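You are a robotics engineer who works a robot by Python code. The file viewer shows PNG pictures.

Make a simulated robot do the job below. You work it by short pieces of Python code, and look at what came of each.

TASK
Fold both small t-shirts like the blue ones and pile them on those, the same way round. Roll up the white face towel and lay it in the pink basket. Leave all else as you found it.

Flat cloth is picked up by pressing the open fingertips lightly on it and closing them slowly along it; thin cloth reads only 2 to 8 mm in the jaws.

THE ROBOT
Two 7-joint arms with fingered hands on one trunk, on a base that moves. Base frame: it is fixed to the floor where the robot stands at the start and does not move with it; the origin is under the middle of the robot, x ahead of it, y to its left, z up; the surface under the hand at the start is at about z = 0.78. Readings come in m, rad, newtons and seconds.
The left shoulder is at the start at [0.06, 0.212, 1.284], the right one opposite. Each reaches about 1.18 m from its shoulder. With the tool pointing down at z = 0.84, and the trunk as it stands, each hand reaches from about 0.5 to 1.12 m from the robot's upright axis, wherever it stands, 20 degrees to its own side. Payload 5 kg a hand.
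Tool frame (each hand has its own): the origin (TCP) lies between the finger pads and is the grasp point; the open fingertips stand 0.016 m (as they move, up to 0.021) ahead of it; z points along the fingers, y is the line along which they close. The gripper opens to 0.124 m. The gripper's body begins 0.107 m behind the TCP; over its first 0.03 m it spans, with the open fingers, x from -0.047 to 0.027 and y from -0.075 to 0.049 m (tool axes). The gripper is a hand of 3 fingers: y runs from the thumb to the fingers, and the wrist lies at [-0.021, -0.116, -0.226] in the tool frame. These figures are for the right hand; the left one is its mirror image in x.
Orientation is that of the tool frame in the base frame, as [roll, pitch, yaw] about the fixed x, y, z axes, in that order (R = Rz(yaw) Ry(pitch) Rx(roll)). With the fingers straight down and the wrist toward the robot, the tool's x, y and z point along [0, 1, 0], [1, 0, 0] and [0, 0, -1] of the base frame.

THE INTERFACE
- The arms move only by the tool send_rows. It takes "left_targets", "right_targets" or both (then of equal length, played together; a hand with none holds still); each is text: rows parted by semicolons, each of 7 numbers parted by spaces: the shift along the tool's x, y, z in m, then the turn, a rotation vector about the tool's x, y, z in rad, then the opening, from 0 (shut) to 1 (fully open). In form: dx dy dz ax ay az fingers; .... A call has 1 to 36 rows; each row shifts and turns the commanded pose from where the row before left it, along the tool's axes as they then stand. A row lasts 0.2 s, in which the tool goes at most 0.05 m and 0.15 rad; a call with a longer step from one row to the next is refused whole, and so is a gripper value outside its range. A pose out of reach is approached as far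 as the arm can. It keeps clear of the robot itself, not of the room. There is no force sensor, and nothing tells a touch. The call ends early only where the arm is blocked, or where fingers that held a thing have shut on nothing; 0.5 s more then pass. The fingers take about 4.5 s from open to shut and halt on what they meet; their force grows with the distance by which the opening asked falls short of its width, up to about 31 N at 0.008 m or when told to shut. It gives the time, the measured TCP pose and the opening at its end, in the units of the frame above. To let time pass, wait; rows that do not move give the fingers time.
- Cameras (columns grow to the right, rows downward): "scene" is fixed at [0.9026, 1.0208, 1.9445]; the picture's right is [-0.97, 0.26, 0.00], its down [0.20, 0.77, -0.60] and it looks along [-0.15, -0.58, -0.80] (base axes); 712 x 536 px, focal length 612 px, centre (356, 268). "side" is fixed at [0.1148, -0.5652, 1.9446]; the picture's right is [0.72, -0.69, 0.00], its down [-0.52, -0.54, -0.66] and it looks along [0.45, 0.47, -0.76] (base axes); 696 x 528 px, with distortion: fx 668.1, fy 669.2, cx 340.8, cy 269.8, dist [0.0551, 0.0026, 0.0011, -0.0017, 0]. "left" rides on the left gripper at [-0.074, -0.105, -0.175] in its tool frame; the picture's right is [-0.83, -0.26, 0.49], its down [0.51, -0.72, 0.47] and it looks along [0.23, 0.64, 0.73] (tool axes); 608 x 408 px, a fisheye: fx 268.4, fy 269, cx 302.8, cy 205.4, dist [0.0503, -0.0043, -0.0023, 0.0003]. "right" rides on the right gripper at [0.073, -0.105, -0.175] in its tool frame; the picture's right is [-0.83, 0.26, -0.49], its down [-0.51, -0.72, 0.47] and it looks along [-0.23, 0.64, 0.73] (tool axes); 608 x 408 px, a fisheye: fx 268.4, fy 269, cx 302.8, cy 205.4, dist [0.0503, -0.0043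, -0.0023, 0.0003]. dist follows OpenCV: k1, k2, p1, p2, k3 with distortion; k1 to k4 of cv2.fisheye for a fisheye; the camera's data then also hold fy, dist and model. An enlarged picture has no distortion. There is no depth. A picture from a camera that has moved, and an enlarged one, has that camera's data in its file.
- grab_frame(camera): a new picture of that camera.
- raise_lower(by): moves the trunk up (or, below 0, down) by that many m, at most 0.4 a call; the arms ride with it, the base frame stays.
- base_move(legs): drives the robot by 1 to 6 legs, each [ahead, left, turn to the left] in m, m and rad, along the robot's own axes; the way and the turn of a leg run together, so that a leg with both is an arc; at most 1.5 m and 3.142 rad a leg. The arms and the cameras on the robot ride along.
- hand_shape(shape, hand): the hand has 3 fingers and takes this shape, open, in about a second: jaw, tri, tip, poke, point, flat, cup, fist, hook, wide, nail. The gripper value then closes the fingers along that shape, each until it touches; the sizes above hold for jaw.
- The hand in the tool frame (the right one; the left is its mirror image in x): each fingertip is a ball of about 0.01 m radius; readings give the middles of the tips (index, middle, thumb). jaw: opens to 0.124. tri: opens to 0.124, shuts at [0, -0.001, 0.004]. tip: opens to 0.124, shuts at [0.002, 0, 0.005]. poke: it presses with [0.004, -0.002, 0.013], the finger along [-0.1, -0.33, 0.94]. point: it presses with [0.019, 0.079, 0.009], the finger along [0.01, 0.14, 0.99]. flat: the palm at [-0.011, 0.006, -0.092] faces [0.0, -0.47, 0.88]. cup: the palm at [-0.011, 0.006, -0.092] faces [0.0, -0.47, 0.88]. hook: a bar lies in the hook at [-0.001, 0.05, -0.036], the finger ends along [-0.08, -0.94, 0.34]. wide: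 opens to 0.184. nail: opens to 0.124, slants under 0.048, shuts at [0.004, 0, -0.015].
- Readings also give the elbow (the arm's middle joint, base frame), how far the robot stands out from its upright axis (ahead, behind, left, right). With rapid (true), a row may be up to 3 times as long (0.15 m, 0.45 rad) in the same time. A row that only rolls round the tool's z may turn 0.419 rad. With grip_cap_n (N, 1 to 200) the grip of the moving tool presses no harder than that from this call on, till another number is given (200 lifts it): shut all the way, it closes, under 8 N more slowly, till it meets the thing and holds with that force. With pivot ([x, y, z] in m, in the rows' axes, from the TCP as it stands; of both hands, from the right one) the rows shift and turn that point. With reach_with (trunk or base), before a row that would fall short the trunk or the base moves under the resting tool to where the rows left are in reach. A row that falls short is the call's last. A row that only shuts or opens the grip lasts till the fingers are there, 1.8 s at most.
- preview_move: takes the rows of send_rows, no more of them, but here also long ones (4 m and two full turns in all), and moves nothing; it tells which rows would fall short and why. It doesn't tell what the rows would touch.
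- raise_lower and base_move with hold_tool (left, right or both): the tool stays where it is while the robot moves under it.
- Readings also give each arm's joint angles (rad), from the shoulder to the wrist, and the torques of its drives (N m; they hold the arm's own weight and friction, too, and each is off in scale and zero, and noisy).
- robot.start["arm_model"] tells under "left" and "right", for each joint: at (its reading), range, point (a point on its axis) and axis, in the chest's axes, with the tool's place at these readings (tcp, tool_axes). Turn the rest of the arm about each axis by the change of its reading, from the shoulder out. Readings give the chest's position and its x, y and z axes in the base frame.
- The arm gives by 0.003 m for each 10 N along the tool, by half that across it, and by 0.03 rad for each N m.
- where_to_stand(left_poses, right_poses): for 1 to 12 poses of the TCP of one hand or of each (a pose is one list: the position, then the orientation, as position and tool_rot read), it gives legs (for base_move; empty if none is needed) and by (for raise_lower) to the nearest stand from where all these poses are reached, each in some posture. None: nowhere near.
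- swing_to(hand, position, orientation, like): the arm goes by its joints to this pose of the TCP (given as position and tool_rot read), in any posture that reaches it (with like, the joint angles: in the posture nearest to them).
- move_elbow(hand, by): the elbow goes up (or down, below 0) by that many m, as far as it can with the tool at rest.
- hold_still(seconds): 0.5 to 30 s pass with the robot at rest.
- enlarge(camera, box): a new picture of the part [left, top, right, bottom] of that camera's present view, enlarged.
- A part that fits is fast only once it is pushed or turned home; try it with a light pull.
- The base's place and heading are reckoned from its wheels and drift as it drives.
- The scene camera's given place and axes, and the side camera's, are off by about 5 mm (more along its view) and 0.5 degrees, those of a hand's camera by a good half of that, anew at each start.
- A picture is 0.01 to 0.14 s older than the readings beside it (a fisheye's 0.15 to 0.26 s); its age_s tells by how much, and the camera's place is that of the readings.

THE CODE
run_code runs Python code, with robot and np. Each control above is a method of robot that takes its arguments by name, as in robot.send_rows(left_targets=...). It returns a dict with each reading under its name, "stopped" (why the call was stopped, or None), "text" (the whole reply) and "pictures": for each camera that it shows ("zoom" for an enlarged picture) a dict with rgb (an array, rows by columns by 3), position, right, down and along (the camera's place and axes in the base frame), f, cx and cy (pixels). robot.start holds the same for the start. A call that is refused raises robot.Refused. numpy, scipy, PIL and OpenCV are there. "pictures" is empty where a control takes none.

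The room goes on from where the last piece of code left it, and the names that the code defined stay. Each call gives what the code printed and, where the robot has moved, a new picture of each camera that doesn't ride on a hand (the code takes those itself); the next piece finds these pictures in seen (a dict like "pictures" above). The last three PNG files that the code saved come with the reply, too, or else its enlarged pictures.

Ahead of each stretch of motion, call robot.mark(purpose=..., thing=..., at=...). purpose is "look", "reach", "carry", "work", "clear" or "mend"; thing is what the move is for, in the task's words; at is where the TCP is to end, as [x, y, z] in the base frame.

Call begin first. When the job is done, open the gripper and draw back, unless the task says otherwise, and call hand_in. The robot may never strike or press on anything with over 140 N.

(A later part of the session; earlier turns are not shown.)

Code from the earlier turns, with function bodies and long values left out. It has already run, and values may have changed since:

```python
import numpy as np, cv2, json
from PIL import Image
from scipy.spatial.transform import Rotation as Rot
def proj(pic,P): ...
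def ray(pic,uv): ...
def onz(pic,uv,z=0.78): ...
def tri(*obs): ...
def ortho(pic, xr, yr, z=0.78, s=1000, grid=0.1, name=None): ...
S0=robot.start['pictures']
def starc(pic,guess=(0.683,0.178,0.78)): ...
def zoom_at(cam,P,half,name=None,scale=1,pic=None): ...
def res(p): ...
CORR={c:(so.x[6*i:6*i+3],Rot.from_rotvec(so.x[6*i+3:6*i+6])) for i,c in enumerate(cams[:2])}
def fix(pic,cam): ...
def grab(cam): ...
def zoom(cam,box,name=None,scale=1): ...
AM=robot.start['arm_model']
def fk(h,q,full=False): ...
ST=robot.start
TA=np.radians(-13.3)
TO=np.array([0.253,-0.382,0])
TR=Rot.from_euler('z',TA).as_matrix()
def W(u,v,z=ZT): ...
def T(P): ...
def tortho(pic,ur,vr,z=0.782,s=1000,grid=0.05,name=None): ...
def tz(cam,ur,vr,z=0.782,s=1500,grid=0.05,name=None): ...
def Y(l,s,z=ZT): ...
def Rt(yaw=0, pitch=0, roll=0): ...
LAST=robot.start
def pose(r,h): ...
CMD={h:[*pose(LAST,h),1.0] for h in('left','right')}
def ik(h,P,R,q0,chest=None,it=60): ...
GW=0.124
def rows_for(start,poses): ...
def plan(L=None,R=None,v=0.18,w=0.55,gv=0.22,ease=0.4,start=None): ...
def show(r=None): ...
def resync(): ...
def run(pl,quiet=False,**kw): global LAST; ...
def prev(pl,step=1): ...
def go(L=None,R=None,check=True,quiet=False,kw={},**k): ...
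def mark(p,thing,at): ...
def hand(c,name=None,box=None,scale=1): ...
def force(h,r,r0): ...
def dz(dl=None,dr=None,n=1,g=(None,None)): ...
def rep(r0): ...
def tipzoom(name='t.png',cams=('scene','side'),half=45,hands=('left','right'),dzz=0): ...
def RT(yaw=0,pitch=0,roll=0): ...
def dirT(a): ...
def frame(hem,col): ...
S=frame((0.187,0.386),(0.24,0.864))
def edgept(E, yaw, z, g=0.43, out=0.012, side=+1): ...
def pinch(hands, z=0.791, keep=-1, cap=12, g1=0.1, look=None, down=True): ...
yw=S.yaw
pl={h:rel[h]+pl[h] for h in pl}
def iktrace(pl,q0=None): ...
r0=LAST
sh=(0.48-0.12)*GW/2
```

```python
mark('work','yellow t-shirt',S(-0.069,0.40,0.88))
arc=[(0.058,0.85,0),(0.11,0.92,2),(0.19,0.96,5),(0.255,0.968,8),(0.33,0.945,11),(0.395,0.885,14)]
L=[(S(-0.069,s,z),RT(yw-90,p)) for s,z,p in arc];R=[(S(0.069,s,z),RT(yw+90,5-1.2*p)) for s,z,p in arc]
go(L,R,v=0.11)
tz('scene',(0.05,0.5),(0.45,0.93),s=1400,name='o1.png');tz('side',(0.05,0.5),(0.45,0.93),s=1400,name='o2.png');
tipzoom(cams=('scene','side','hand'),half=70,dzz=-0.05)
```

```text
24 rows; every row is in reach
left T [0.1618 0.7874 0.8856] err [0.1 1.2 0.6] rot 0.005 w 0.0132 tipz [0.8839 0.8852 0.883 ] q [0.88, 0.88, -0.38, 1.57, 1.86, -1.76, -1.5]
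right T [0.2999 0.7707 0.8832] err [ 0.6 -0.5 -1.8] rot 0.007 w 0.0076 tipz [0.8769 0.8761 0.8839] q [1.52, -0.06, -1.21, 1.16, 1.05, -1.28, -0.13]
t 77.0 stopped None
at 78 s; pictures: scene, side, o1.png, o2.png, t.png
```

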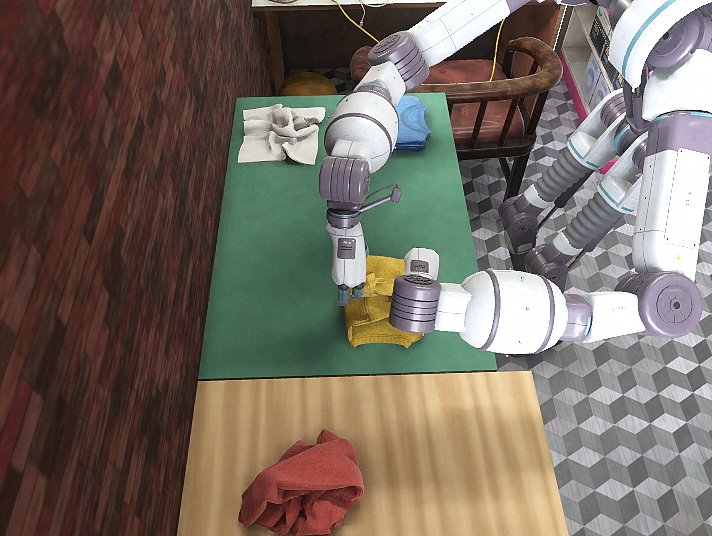

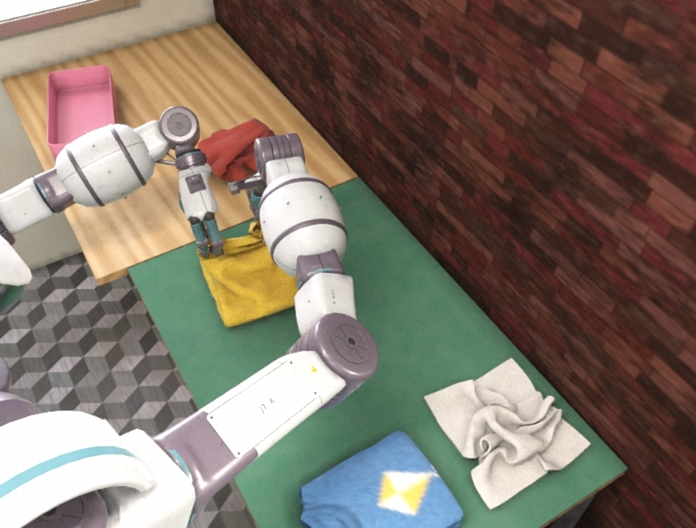

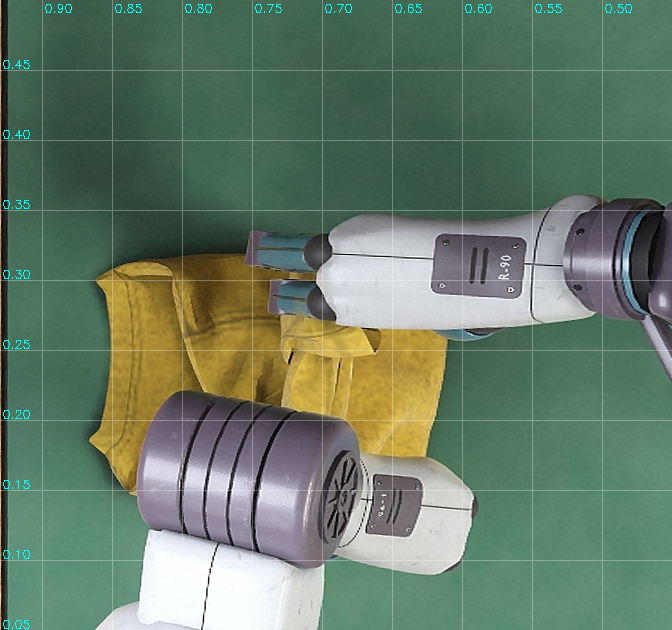

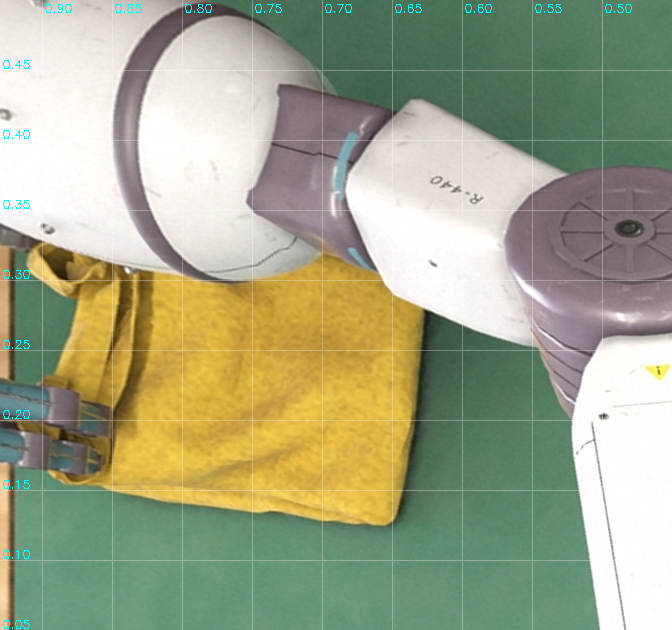

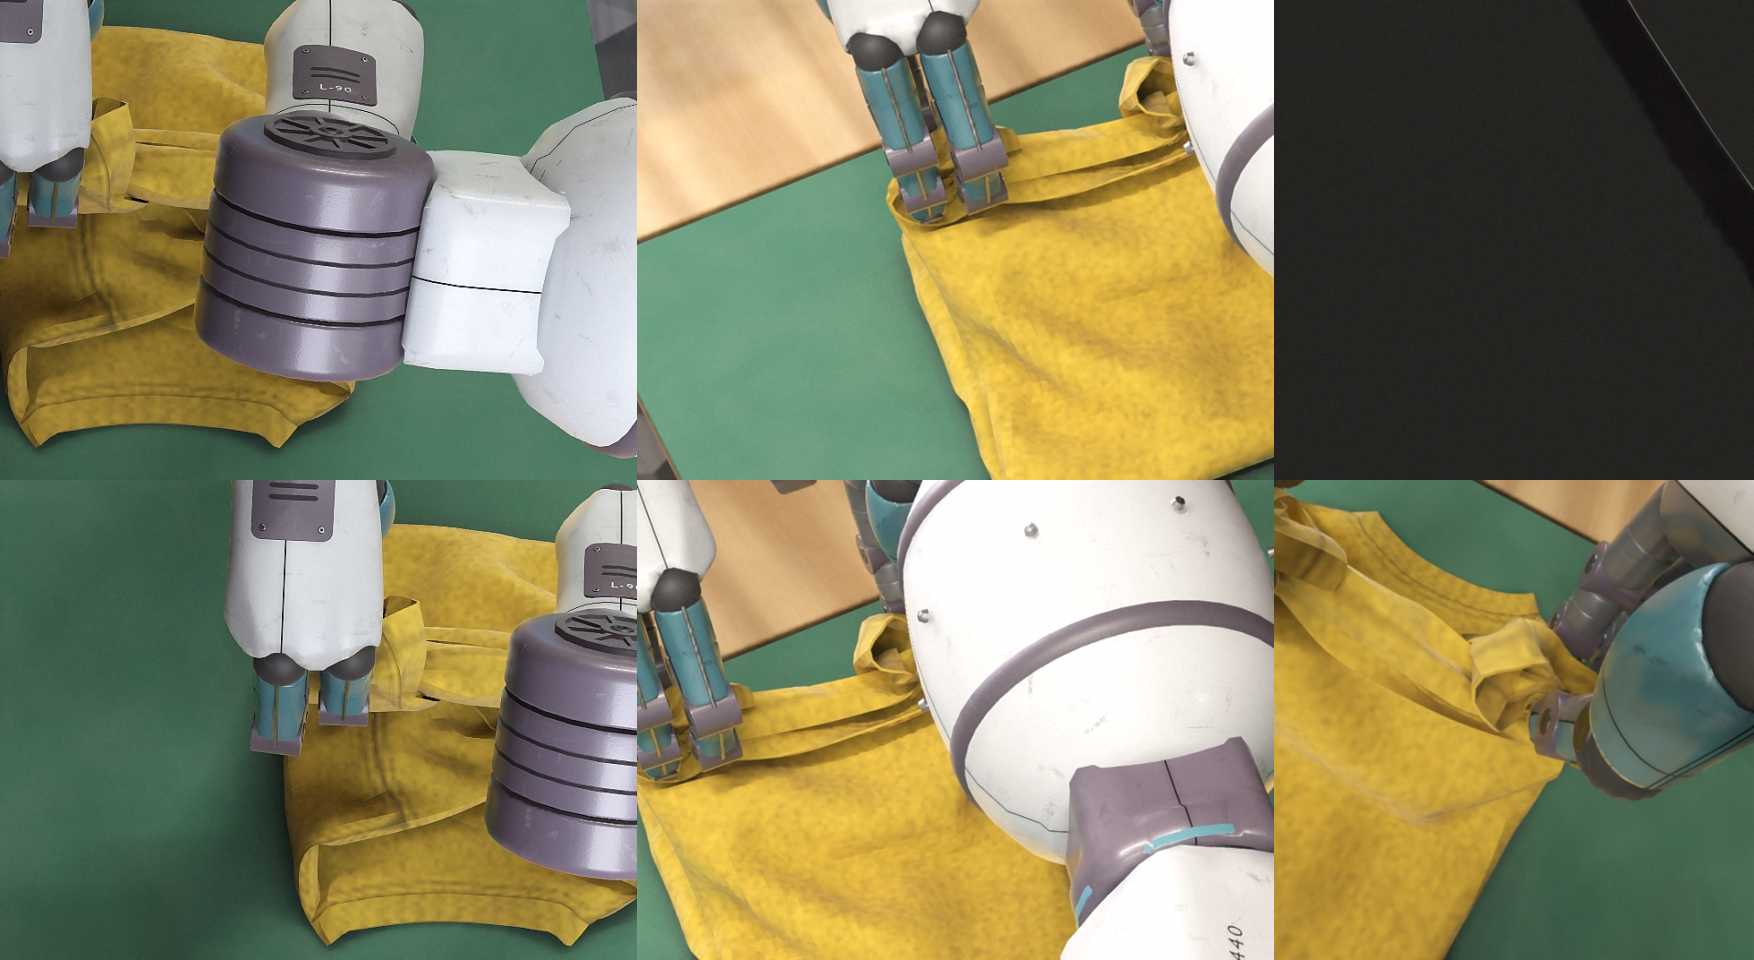

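```python
mark('work','yellow t-shirt',S(-0.069,0.412,0.824))
go([(S(-0.069,0.408,0.85),RT(yw-90,8)),(S(-0.069,0.412,0.824),RT(yw-90,4))],[(S(0.069,0.408,0.85),),(S(0.069,0.412,0.824),)],v=0.07,check=False)
tz('scene',(0.05,0.4),(0.55,0.93),s=1800,name='o1.png');tz('side',(0.05,0.4),(0.55,0.93),s=1800,name='o2.png');
hand('right','r.png');
```

```text
left T [0.1639 0.8041 0.8242] err [0.3 0.9 0.2] rot 0.003 w 0.0132 tipz [0.8201 0.8212 0.8229] q [0.86, 0.88, -0.44, 1.57, 1.68, -1.69, -1.55]
right T [0.3016 0.7876 0.8219] err [ 0.5 -0.4 -2.1] rot 0.006 w 0.0076 tipz [0.8156 0.8148 0.8226] q [1.61, -0.09, -1.48, 1.03, 1.25, -1.05, -0.12]
t 80.0 stopped None
at 81 s; pictures: scene, side, o1.png, o2.png, r.png
```

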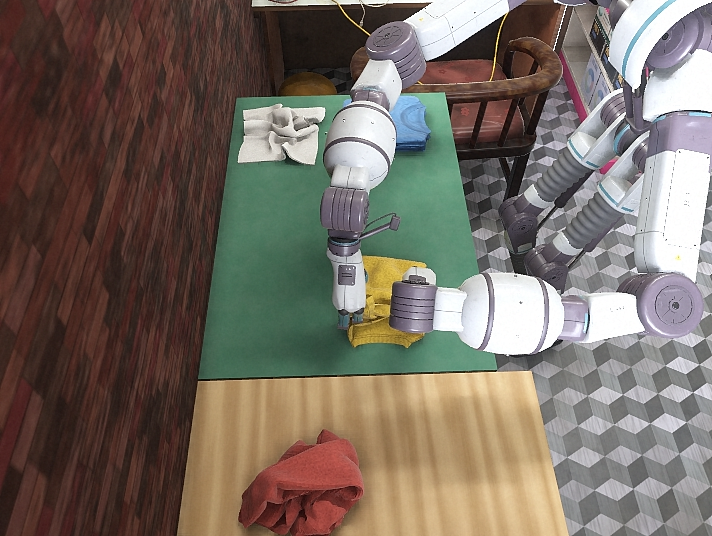

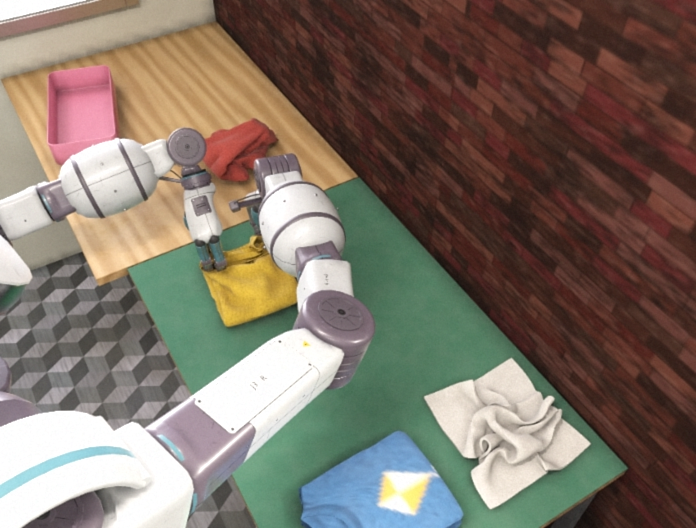

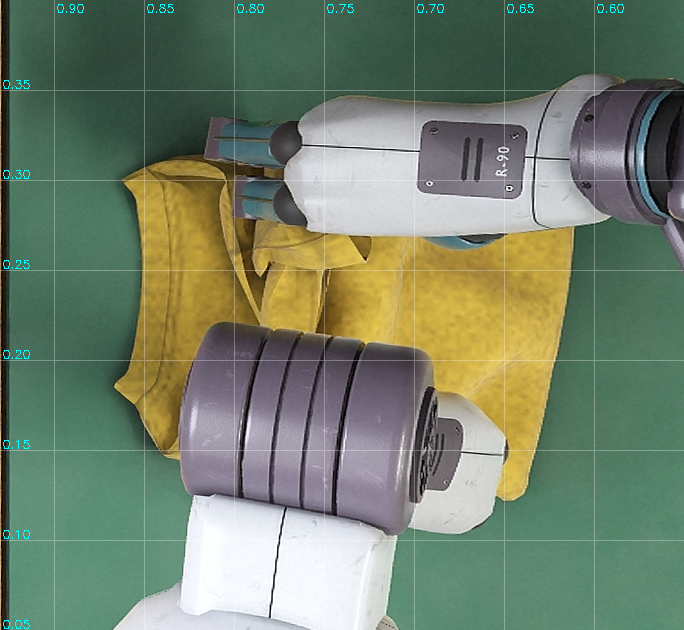

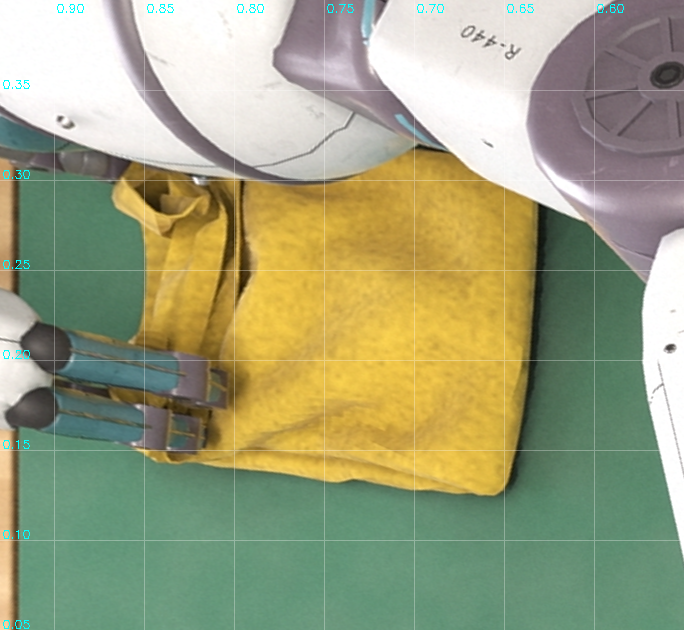

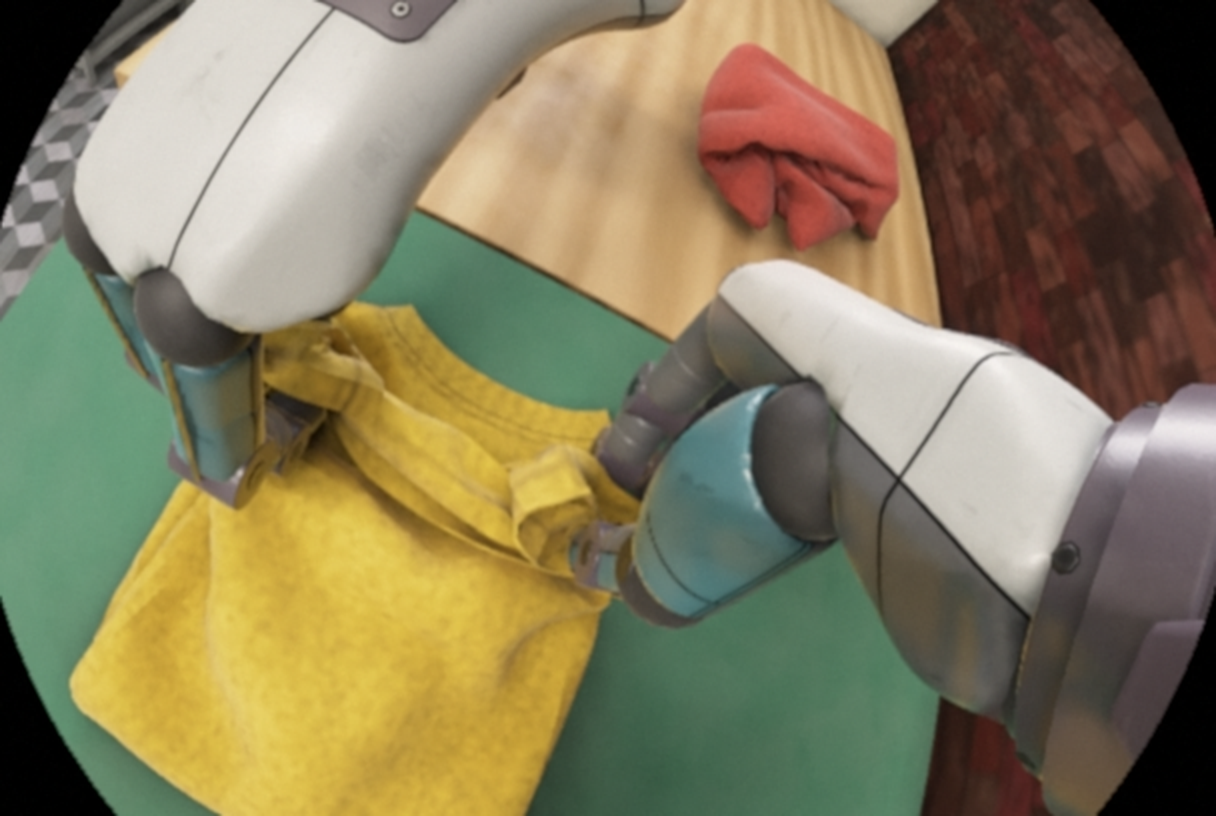

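```python
mark('clear','yellow t-shirt',S(-0.069,0.48,0.87))
rel={h:[(S(l,0.412+d,0.823),CMD[h][1],g) for d,g in((0.005,0.15),(0.011,0.24))] for h,l in(('left',-0.069),('right',0.069))}
st={h:rel[h][-1] for h in rel}
pl=plan([(S(-0.069,0.455,0.82),),(S(-0.072,0.48,0.83),),(S(-0.085,0.485,0.89),RT(yw-80,0),0.4)],[(S(0.069,0.455,0.82),),(S(0.072,0.48,0.83),),(S(0.085,0.47,0.89),RT(yw+90,0),0.4)],v=[0.06,0.06,0.12],start=st)
run({h:rel[h]+pl[h] for h in pl})
tz('scene',(0.05,0.4),(0.55,0.93),s=1800,name='o1.png');tz('side',(0.05,0.4),(0.55,0.93),s=1800,name='o2.png');hand('right','r.png')
sc=grab('scene')
for uv in [(575,100),(592,135),(558,60),(690,150),(711,535)]: print(uv,T(onz(sc,uv,0)).round(2))
for uv in [(560,75),(470,92),(530,45)]: print(uv,[T(onz(sc,uv,z)).round(2) for z in (0.7,0.8)])
print('chair leg',T(onz(sc,(510,195),0)).round(2))
```

```text
left T [0.1557 0.8781 0.8907] err [-0.1  0.7  0.7] rot 0.004 w 0.0478 tipz [0.8852 0.8857 0.8865] q [0.87, 1.0, -0.35, 1.59, 1.71, -1.68, -1.44]
right T [0.3241 0.8436 0.8877] err [ 0.8 -0.4 -2.3] rot 0.010 w 0.0486 tipz [0.8819 0.8831 0.885 ] q [1.67, -0.1, -1.46, 1.0, 1.33, -0.89, -0.16]
t 83.8 stopped None
(575, 100) [-0.84 -0.94  0.  ]
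(592, 135) [-0.86 -0.68  0.  ]
(558, 60) [-0.84 -1.27 -0.  ]
(690, 150) [-1.28 -0.56  0.  ]
(711, 535) [-0.75  1.09  0.  ]
(560, 75) [array([-0.41, -0.18,  0.7 ]), array([-0.35, -0.05,  0.8 ])]
(470, 92) [array([-0.1 , -0.11,  0.7 ]), array([-0.07,  0.02,  0.8 ])]
(530, 45) [array([-0.35, -0.36,  0.7 ]), array([-0.29, -0.21,  0.8 ])]
chair leg [-0.4  -0.31  0.  ]
at 84 s; pictures: scene, side, o1.png, o2.png, r.png
```

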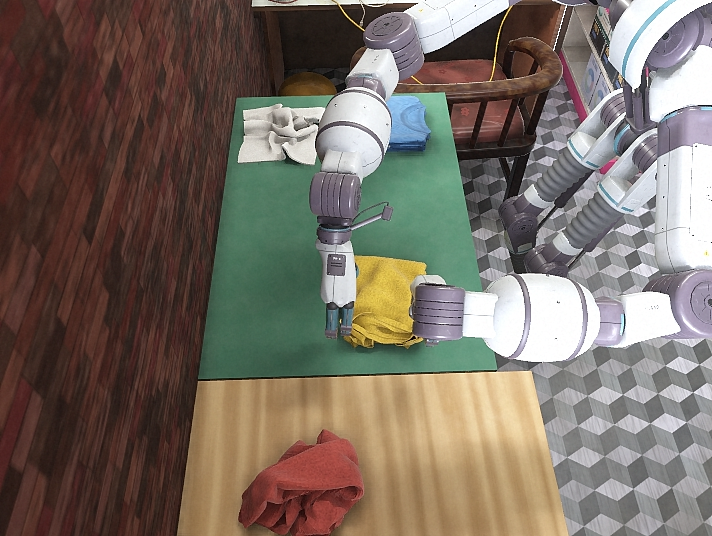

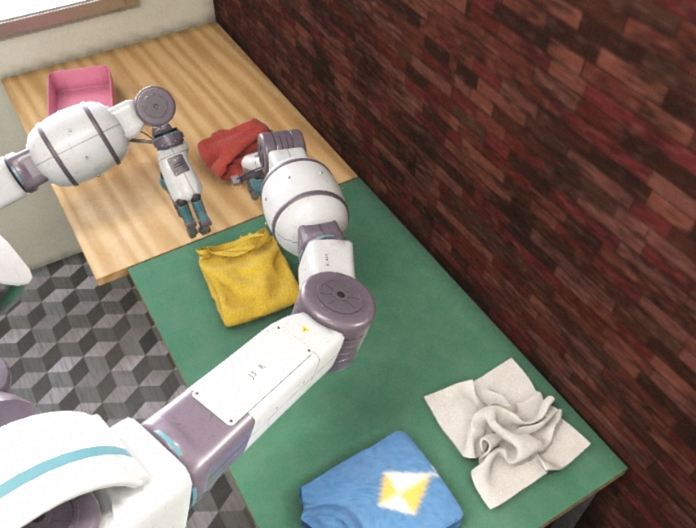

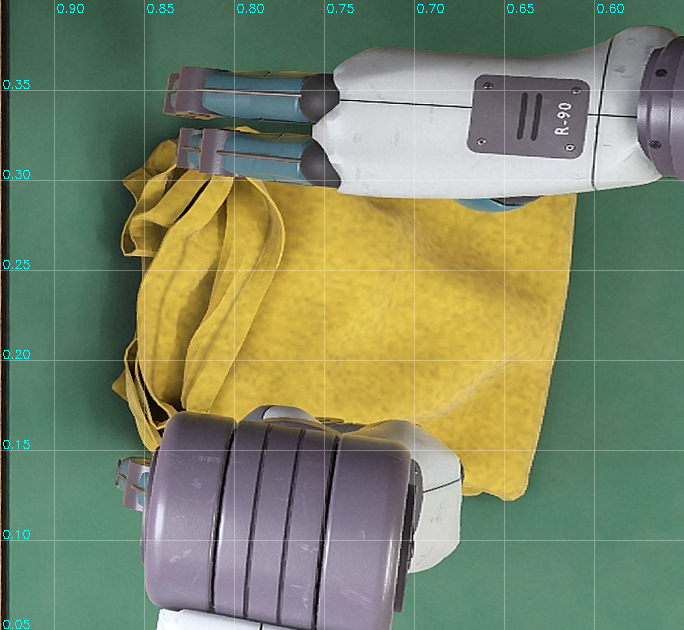

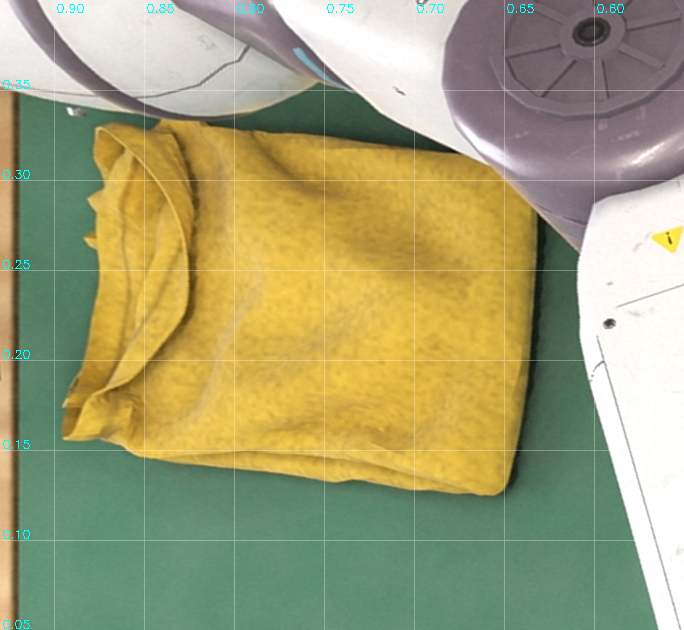

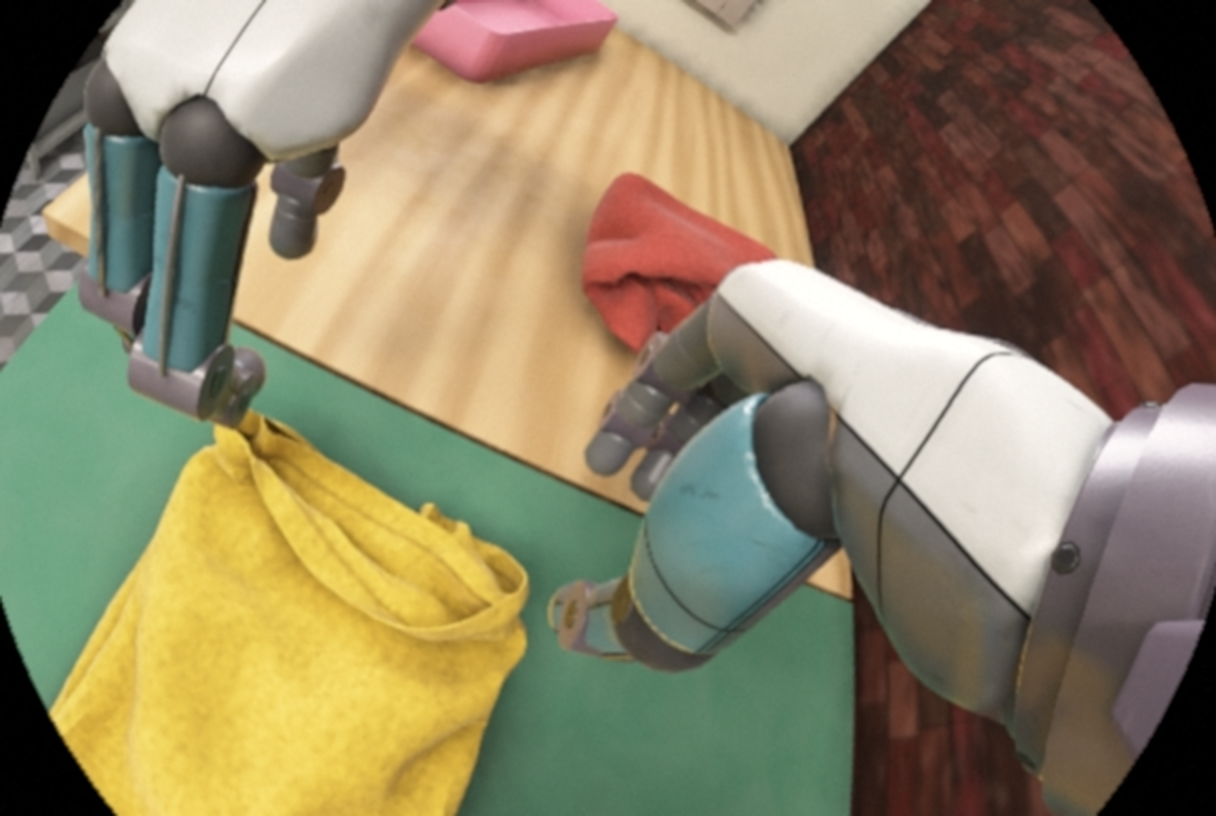

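```python
C0=np.array([[0.9204,0,0.391],[0,1,0],[-0.391,0,0.9204]]);c00=np.array([0.0416,0,1.2917])
def chest_at(u,v,hd,dzc=0):
    Rz=Rot.from_euler('z',TA+np.radians(hd)).as_matrix();return W(u,v,dzc)+Rz@c00,Rz@C0
def segd(a,b,c,d):
    t=np.linspace(0,1,12)[:,None];return np.linalg.norm((a+(b-a)*t)[:,None]-(c+(d-c)*t)[None],axis=2).min()
def evalbase(seq,b,q0=None,verbose=False):
    ch=chest_at(*b);res={};marg=9;err=0
    for h in seq:
        q=np.array(q0[h] if q0 else ST[h+'_joint angles']);res[h]=[];rg=np.array(AM[h]['range'])
        for i,(P,R) in enumerate(seq[h]):
            q,e,pts=ik(h,P,R,q,ch,it=100);err=max(err,e);marg=min(marg,np.minimum(q-rg[:,0],rg[:,1]-q).min());res[h].append((q,pts,P))
            if verbose: print(h,i,q.round(2),'%.4f'%e,'elbowT',T(pts[3]).round(2))
    dm=9
    if len(seq)==2:
        for (ql,pl_,Pl),(qr,pr,Pr) in zip(res['left'],res['right']): dm=min(dm,segd(pl_[3],pl_[5],pr[3],pr[5]))
    return round(err,4),round(marg,2),round(dm,3)
def pair(c,yaw,z,half=0.062,pitch=0,sy=12,sr=10):
    # two hands side by side about the table point c; yaw = thumb->fingers direction
    n=np.array([-np.sin(np.radians(yaw)),np.cos(np.radians(yaw))]);c=np.array(c)
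    Rp=Rot.from_euler('z',yaw+np.degrees(TA),degrees=True).as_matrix()@Rot.from_euler('y',-pitch,degrees=True).as_matrix()
    return (W(*(c+half*n),z),Rp@Rt(-sy,0,sr)),(W(*(c-half*n),z),Rp@Rt(sy,0,-sr))
ws=[pair((0.22,0.66),83,0.88),pair((0.22,0.66),83,0.795),pair((0.23,0.74),83,0.93),pair((0.235,0.78),75,1.06,pitch=15),pair((0.2,0.5),40,1.1,pitch=20),pair((0.09,0.152),0,1.08,pitch=20),pair((0.2,0.152),0,0.97,pitch=10),pair((0.29,0.152),0,0.85,pitch=0)]
seq={'left':[w[0] for w in ws],'right':[w[1] for w in ws]}
for b in [(-0.334,0.313,13.3),(-0.45,0.35,0),(-0.45,0.35,13),(-0.5,0.35,0),(-0.5,0.3,13),(-0.45,0.25,13),(-0.5,0.4,0),(-0.5,0.2,20)]:
    print(b,evalbase(seq,b))
evalbase(seq,(-0.5,0.3,13),verbose=True)
```

```text
(-0.334, 0.313, 13.3) (np.float64(0.2428), np.float64(0.05), np.float64(0.241))
(-0.45, 0.35, 0) (np.float64(0.0452), np.float64(0.05), np.float64(0.195))
(-0.45, 0.35, 13) (np.float64(0.0859), np.float64(0.05), np.float64(0.208))
(-0.5, 0.35, 0) (np.float64(0.1095), np.float64(0.05), np.float64(0.182))
(-0.5, 0.3, 13) (np.float64(0.0551), np.float64(0.05), np.float64(0.194))
(-0.45, 0.25, 13) (np.float64(0.1318), np.float64(0.05), np.float64(0.214))
(-0.5, 0.4, 0) (np.float64(0.004), np.float64(0.05), np.float64(0.171))
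(-0.5, 0.2, 20) (np.float64(0.0989), np.float64(0.05), np.float64(0.206))
left 0 [ 0.75  0.04 -0.18  1.92 -0.45 -1.82  1.03] 0.0001 elbowT [-0.3   0.57  0.85]
left 1 [ 0.66  0.06 -0.2   1.83 -0.43 -1.67  1.14] 0.0001 elbowT [-0.34  0.58  0.83]
left 2 [ 0.85  0.13 -0.09  1.9  -0.34 -1.86  0.96] 0.0000 elbowT [-0.27  0.63  0.87]
left 3 [ 0.98  0.27 -0.16  1.98 -0.33 -1.86  0.78] 0.0000 elbowT [-0.24  0.7   0.92]
left 4 [ 0.97  0.15 -0.4   2.24 -0.16 -1.85  0.58] 0.0000 elbowT [-0.23  0.64  0.9 ]
left 5 [ 0.93 -0.1  -0.79  2.24  0.   -1.73  0.48] 0.0001 elbowT [-0.22  0.51  0.89]
left 6 [ 0.95 -0.1  -0.71  1.87  0.13 -1.52  0.44] 0.0000 elbowT [-0.21  0.51  0.89]
left 7 [ 1.03 -0.15 -0.66  1.42  0.24 -1.33  0.37] 0.0000 elbowT [-0.18  0.5   0.92]
right 0 [ 1.43 -0.12 -0.52  0.75  1.   -1.47 -0.91] 0.0000 elbowT [-0.    0.28  1.07]
right 1 [ 1.42 -0.16 -0.53  0.56  1.01 -1.35 -1.05] 0.0000 elbowT [-0.01  0.29  1.06]
right 2 [ 1.74 -0.33 -0.51  0.16  1.07 -1.32 -1.08] 0.0012 elbowT [-0.    0.37  1.21]
right 3 [ 1.56 -0.22 -0.43  0.79  1.04 -1.33 -0.74] 0.0001 elbowT [0.01 0.32 1.13]
right 4 [ 1.08  0.2  -0.26  1.93  0.76 -1.52 -0.04] 0.0000 elbowT [-0.06  0.09  0.94]
right 5 [ 0.46  0.52  0.41  2.46  0.71 -1.65  0.3 ] 0.0551 elbowT [-0.28 -0.12  0.88]
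right 6 [ 0.53  0.51  0.22  2.2   0.63 -1.52  0.22] 0.0000 elbowT [-0.25 -0.11  0.88]
right 7 [ 0.66  0.48  0.09  1.8   0.61 -1.41  0.13] 0.0000 elbowT [-0.2  -0.08  0.88]
at 84 s; pictures: none, as the robot has not moved
```

```python
def base_now():
    c=np.array(LAST['chest position']);ax=np.array(LAST['chest axes']);hd=np.arctan2(-ax[1][0],ax[1][1])
    x,y,_=LAST['robot x, y, heading'];return np.array([x,y,0]),hd
def base_exact():
    c=np.array(LAST['chest position']);ax=np.array(LAST['chest axes']);hd=np.arctan2(-ax[1][0],ax[1][1])
    return np.r_[c[:2]-0.0416*np.array([np.cos(hd),np.sin(hd)]),0],hd
def prev_at(seq,b,dzc=0,quiet=False):
    p0,h0=base_exact();Rr=Rot.from_euler('z',h0-(TA+np.radians(b[2]))).as_matrix();pn=W(b[0],b[1],dzc)
    t=robot.preview_move(**{h+'_targets':rows_for(CMD[h],[(p0+Rr@(x[0]-pn),Rr@x[1],0.3) for x in seq[h]]) for h in seq})['text']
    if not quiet: print(b,' | '.join(l for l in t.split('\n') if 'fingertips at' not in l)[:420])
    return t.startswith('every row')
ws=[pair((0.22,0.66),83,0.88),pair((0.22,0.66),83,0.795),pair((0.225,0.69),83,0.92),pair((0.225,0.70),75,1.06,pitch=15),pair((0.2,0.45),40,1.1,pitch=15),pair((0.1,0.152),0,1.07,pitch=10),pair((0.2,0.152),0,0.97,pitch=10),pair((0.29,0.152),0,0.85,pitch=0)]
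seq={'left':[(W(0.13,0.78,0.91),RT(0,0))]+[w[0] for w in ws],'right':[(W(0.36,0.7,0.91),RT(90,0))]+[w[1] for w in ws]}
for b in [(-0.5,0.4,0),(-0.52,0.36,5),(-0.52,0.33,13),(-0.5,0.42,8),(-0.55,0.38,8),(-0.48,0.45,0)]:
    print(evalbase(seq,b));prev_at(seq,b)
```

```text
(np.float64(0.0029), np.float64(0.05), np.float64(0.194))
(-0.5, 0.4, 0) every row is in reach
(np.float64(0.026), np.float64(0.05), np.float64(0.162))
(-0.52, 0.36, 5) right hand would fall short: row 1, 2 (row 1: joint 2 at its end (1 is at the shoulder); short by 0.028 m and 0.035 rad; another posture of the arm reaches the last pose; with reach_with the robot looks for a place from which the rows are in reach)
(np.float64(0.722), np.float64(0.05), np.float64(0.146))
(-0.52, 0.33, 13) right hand would fall short: row 1 (row 1: the arm is stretched; short by 0.004 m and 0.0 rad; another posture of the arm reaches the last pose; with reach_with the robot looks for a place from which the rows are in reach)
(np.float64(0.0002), np.float64(0.05), np.float64(0.178))
(-0.5, 0.42, 8) every row is in reach
(np.float64(0.0192), np.float64(0.05), np.float64(0.159))
(-0.55, 0.38, 8) right hand would fall short: row 1, 2, 3 (row 1: the arm is stretched; short by 0.045 m and 0.035 rad; another posture of the arm reaches the last pose; with reach_with the robot looks for a place from which the rows are in reach)
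(np.float64(0.0002), np.float64(0.05), np.float64(0.171))
(-0.48, 0.45, 0) every row is in reach
at 84 s; pictures: scene, side
```

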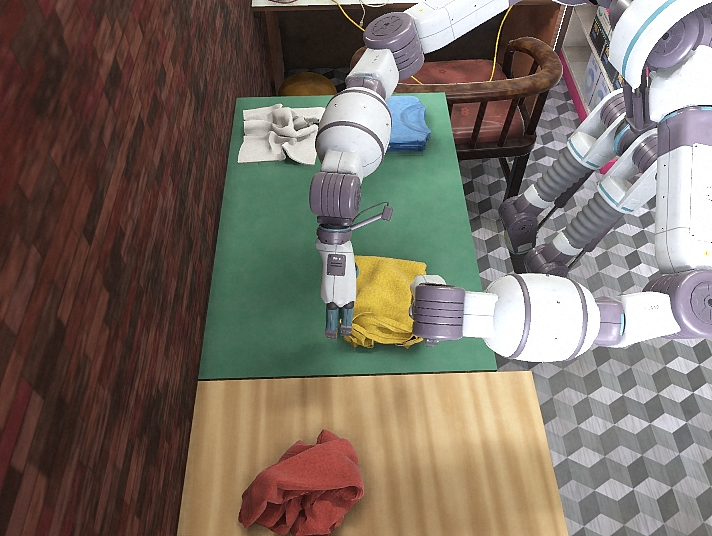

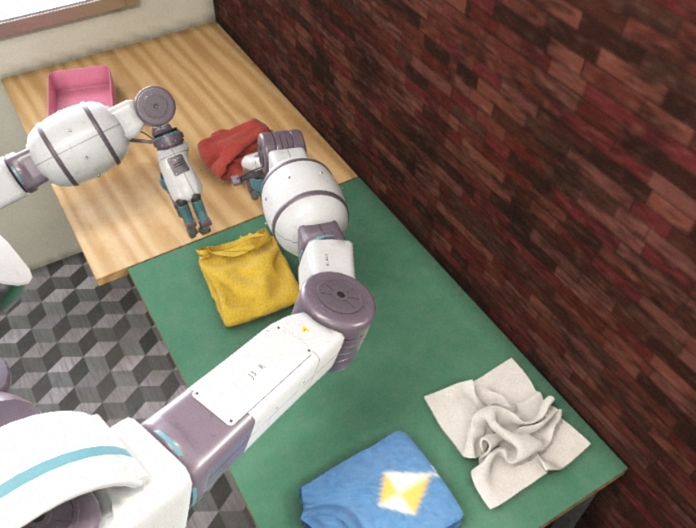

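```python
def base_to(u,v,hd,**kw):
    global LAST
    p0,h0=base_exact();th=TA+np.radians(hd)-h0;d=Rot.from_euler('z',-h0).apply(W(u,v,0)-p0)[:2]
    V=np.eye(2) if abs(th)<1e-6 else np.array([[np.sin(th),np.cos(th)-1],[1-np.cos(th),np.sin(th)]])/th
    a=np.linalg.solve(V,d);LAST=robot.base_move(legs=[[round(float(a[0]),4),round(float(a[1]),4),round(float(th),4)]],**kw);resync()
    p,h=base_exact();print('base T',T(p)[:2].round(3),'hd',np.degrees(h-TA).round(1),LAST['robot x, y, heading'],LAST['stopped']);show()
mark('reach','yellow t-shirt',pair((0.22,0.66),83,0.88)[0][0])
base_to(-0.485,0.45,3)
a,b=pair((0.222,0.655),83,0.865)
pl=plan([(W(0.10,0.80,0.91),RT(-5,0),0.5),(*a,0.55)],[(W(0.34,0.72,0.90),RT(88,0,-5),0.5),(*b,0.55)],w=0.6);prev(pl);iktrace(pl);
```

```text
base T [-0.486  0.449] hd 2.8 [-0.1173, 0.1626, -0.183] None
left T [0.0987 0.9149 0.8905] err [0. 0. 0.] rot 0.000 w 0.0478 tipz [0.885  0.8855 0.8871] q [0.87, 1.0, -0.35, 1.59, 1.71, -1.69, -1.44]
right T [0.2578 0.8502 0.8885] err [0. 0. 0.] rot 0.000 w 0.0486 tipz [0.8827 0.8838 0.8859] q [1.67, -0.1, -1.46, 1.0, 1.33, -0.89, -0.16]
t 86.2 stopped None
27 rows; every row is in reach
left [ 0.66  0.03 -0.28  2.03 -0.58 -1.96  1.22] maxerr 0.0002 elbow [0.13 0.34 0.83] wrist [0.45 0.16 1.08]
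right [ 1.58  0.13 -1.28  0.97  1.73 -1.23 -0.88] maxerr 0.0002 elbow [ 0.34 -0.16  1.11] wrist [0.72 0.06 1.08]
at 86 s; pictures: scene, side
```

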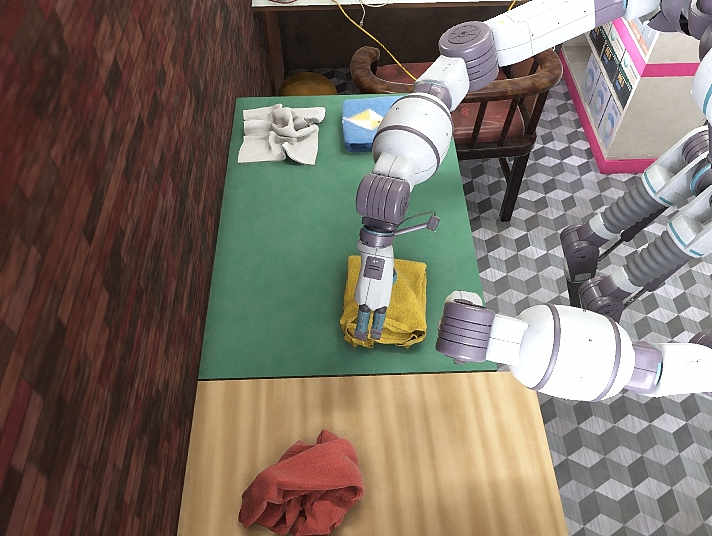

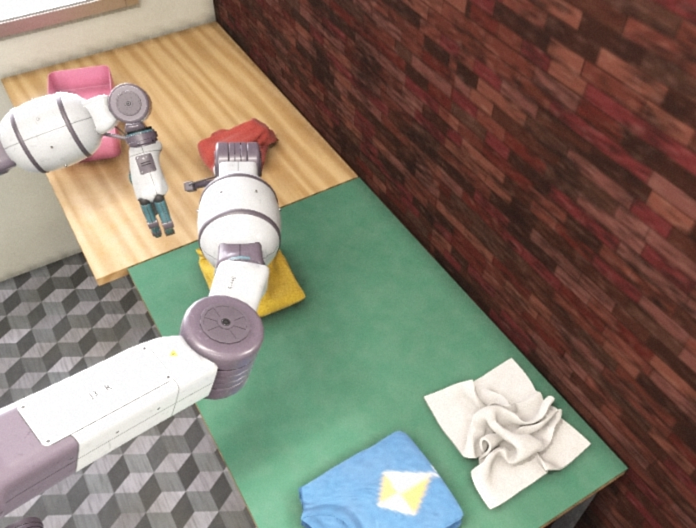

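```python
a=tortho(grab('right'),(-0.1,0.7),(0.55,1.4),z=0.778,s=1000);b=tortho(grab('scene'),(-0.1,0.7),(0.55,1.4),z=0.778,s=1000)
Image.fromarray(np.hstack([a,b])).save('o1.png')
hand('left','l.png');
```

```text
at 86 s; pictures: o1.png, l.png
```

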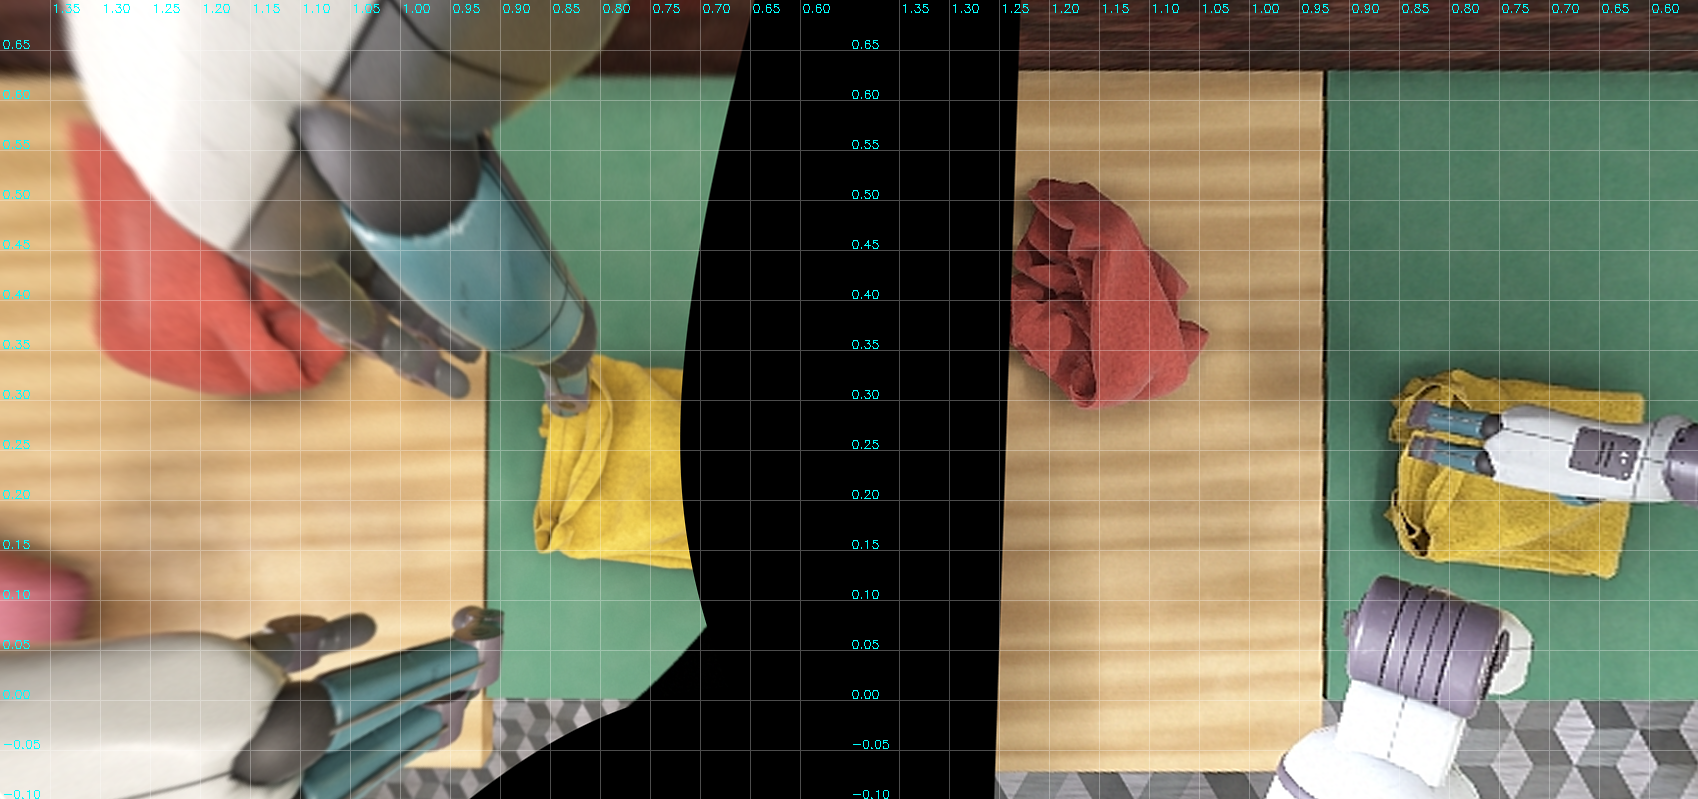

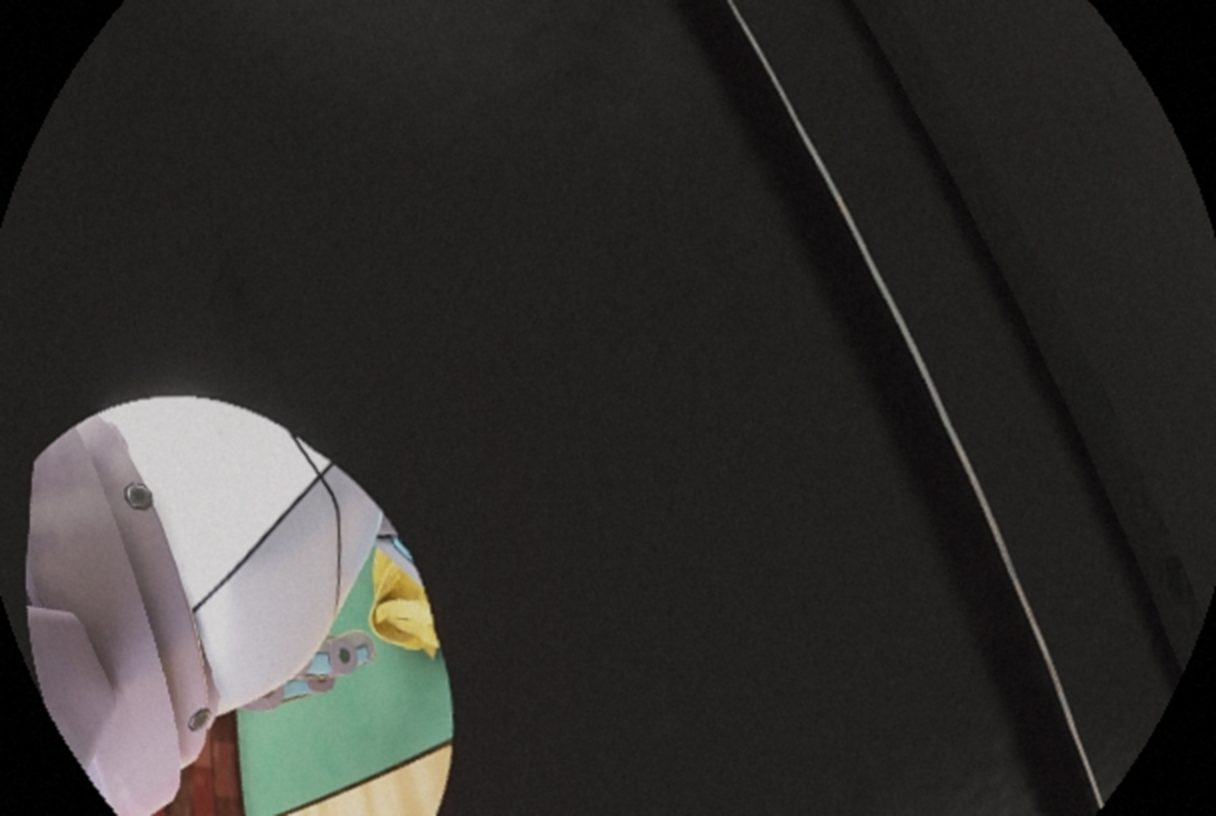

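```python
def shift_world(du,dv,dth=0,piv=(0.3,0.6)):
    # things really lie at (u+du, v+dv) of the present told table frame: move frame and fixed cameras along
    global TO,TR,TA
    Rd=Rot.from_euler('z',dth,degrees=True);pv=W(*piv,0);d=TR@np.array([du,dv,0])
    f=lambda P:Rd.apply(P-pv)+pv+d
    for c in CORR:
        dp,R=CORR[c];CORR[c]=(f(S0[c]['position']+dp)-S0[c]['position'],Rd*R)
    TO=f(TO);TA=TA+np.radians(dth);TR=Rot.from_euler('z',TA).as_matrix()
shift_world(0,-0.005)
a,b=pair((0.2205,0.653),83.5,0.845,pitch=9)
mark('reach','yellow t-shirt',a[0])
go([(W(0.10,0.80,0.905),RT(-5,0),0.42),(W(0.145,0.68,0.885),RT(55,7,7),0.42),(*a,0.42)],[(W(0.31,0.74,0.895),RT(88,0,-4),0.42),(W(0.295,0.66,0.885),RT(93,7,-8),0.42),(*b,0.42)],w=0.65)
ims=[tortho(grab(c),(0.05,0.4),(0.55,0.93),z=0.79,s=1400) for c in('left','right')]+[tortho(zoom_at(c,W(0.22,0.72),110,pic=grab(c)),(0.05,0.4),(0.55,0.93),z=0.79,s=1400) for c in('scene','side')]
Image.fromarray(np.vstack([np.hstack(ims[:2]),np.hstack(ims[2:])])).save('o1.png')
```

```text
25 rows; every row is in reach
left T [0.1588 0.659  0.845 ] err [-0.3 -1.   0. ] rot 0.001 w 0.0508 tipz [0.8468 0.8434 0.8349] q [0.69, 0.17, -0.49, 1.98, -0.59, -2.01, 1.39]
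right T [0.2827 0.6452 0.8448] err [ 0.4 -0.9 -0.2] rot 0.003 w 0.0513 tipz [0.8462 0.8427 0.836 ] q [1.55, 0.2, -1.3, 1.0, 1.87, -1.12, -1.03]
t 91.7 stopped None
at 92 s; pictures: scene, side, o1.png
```

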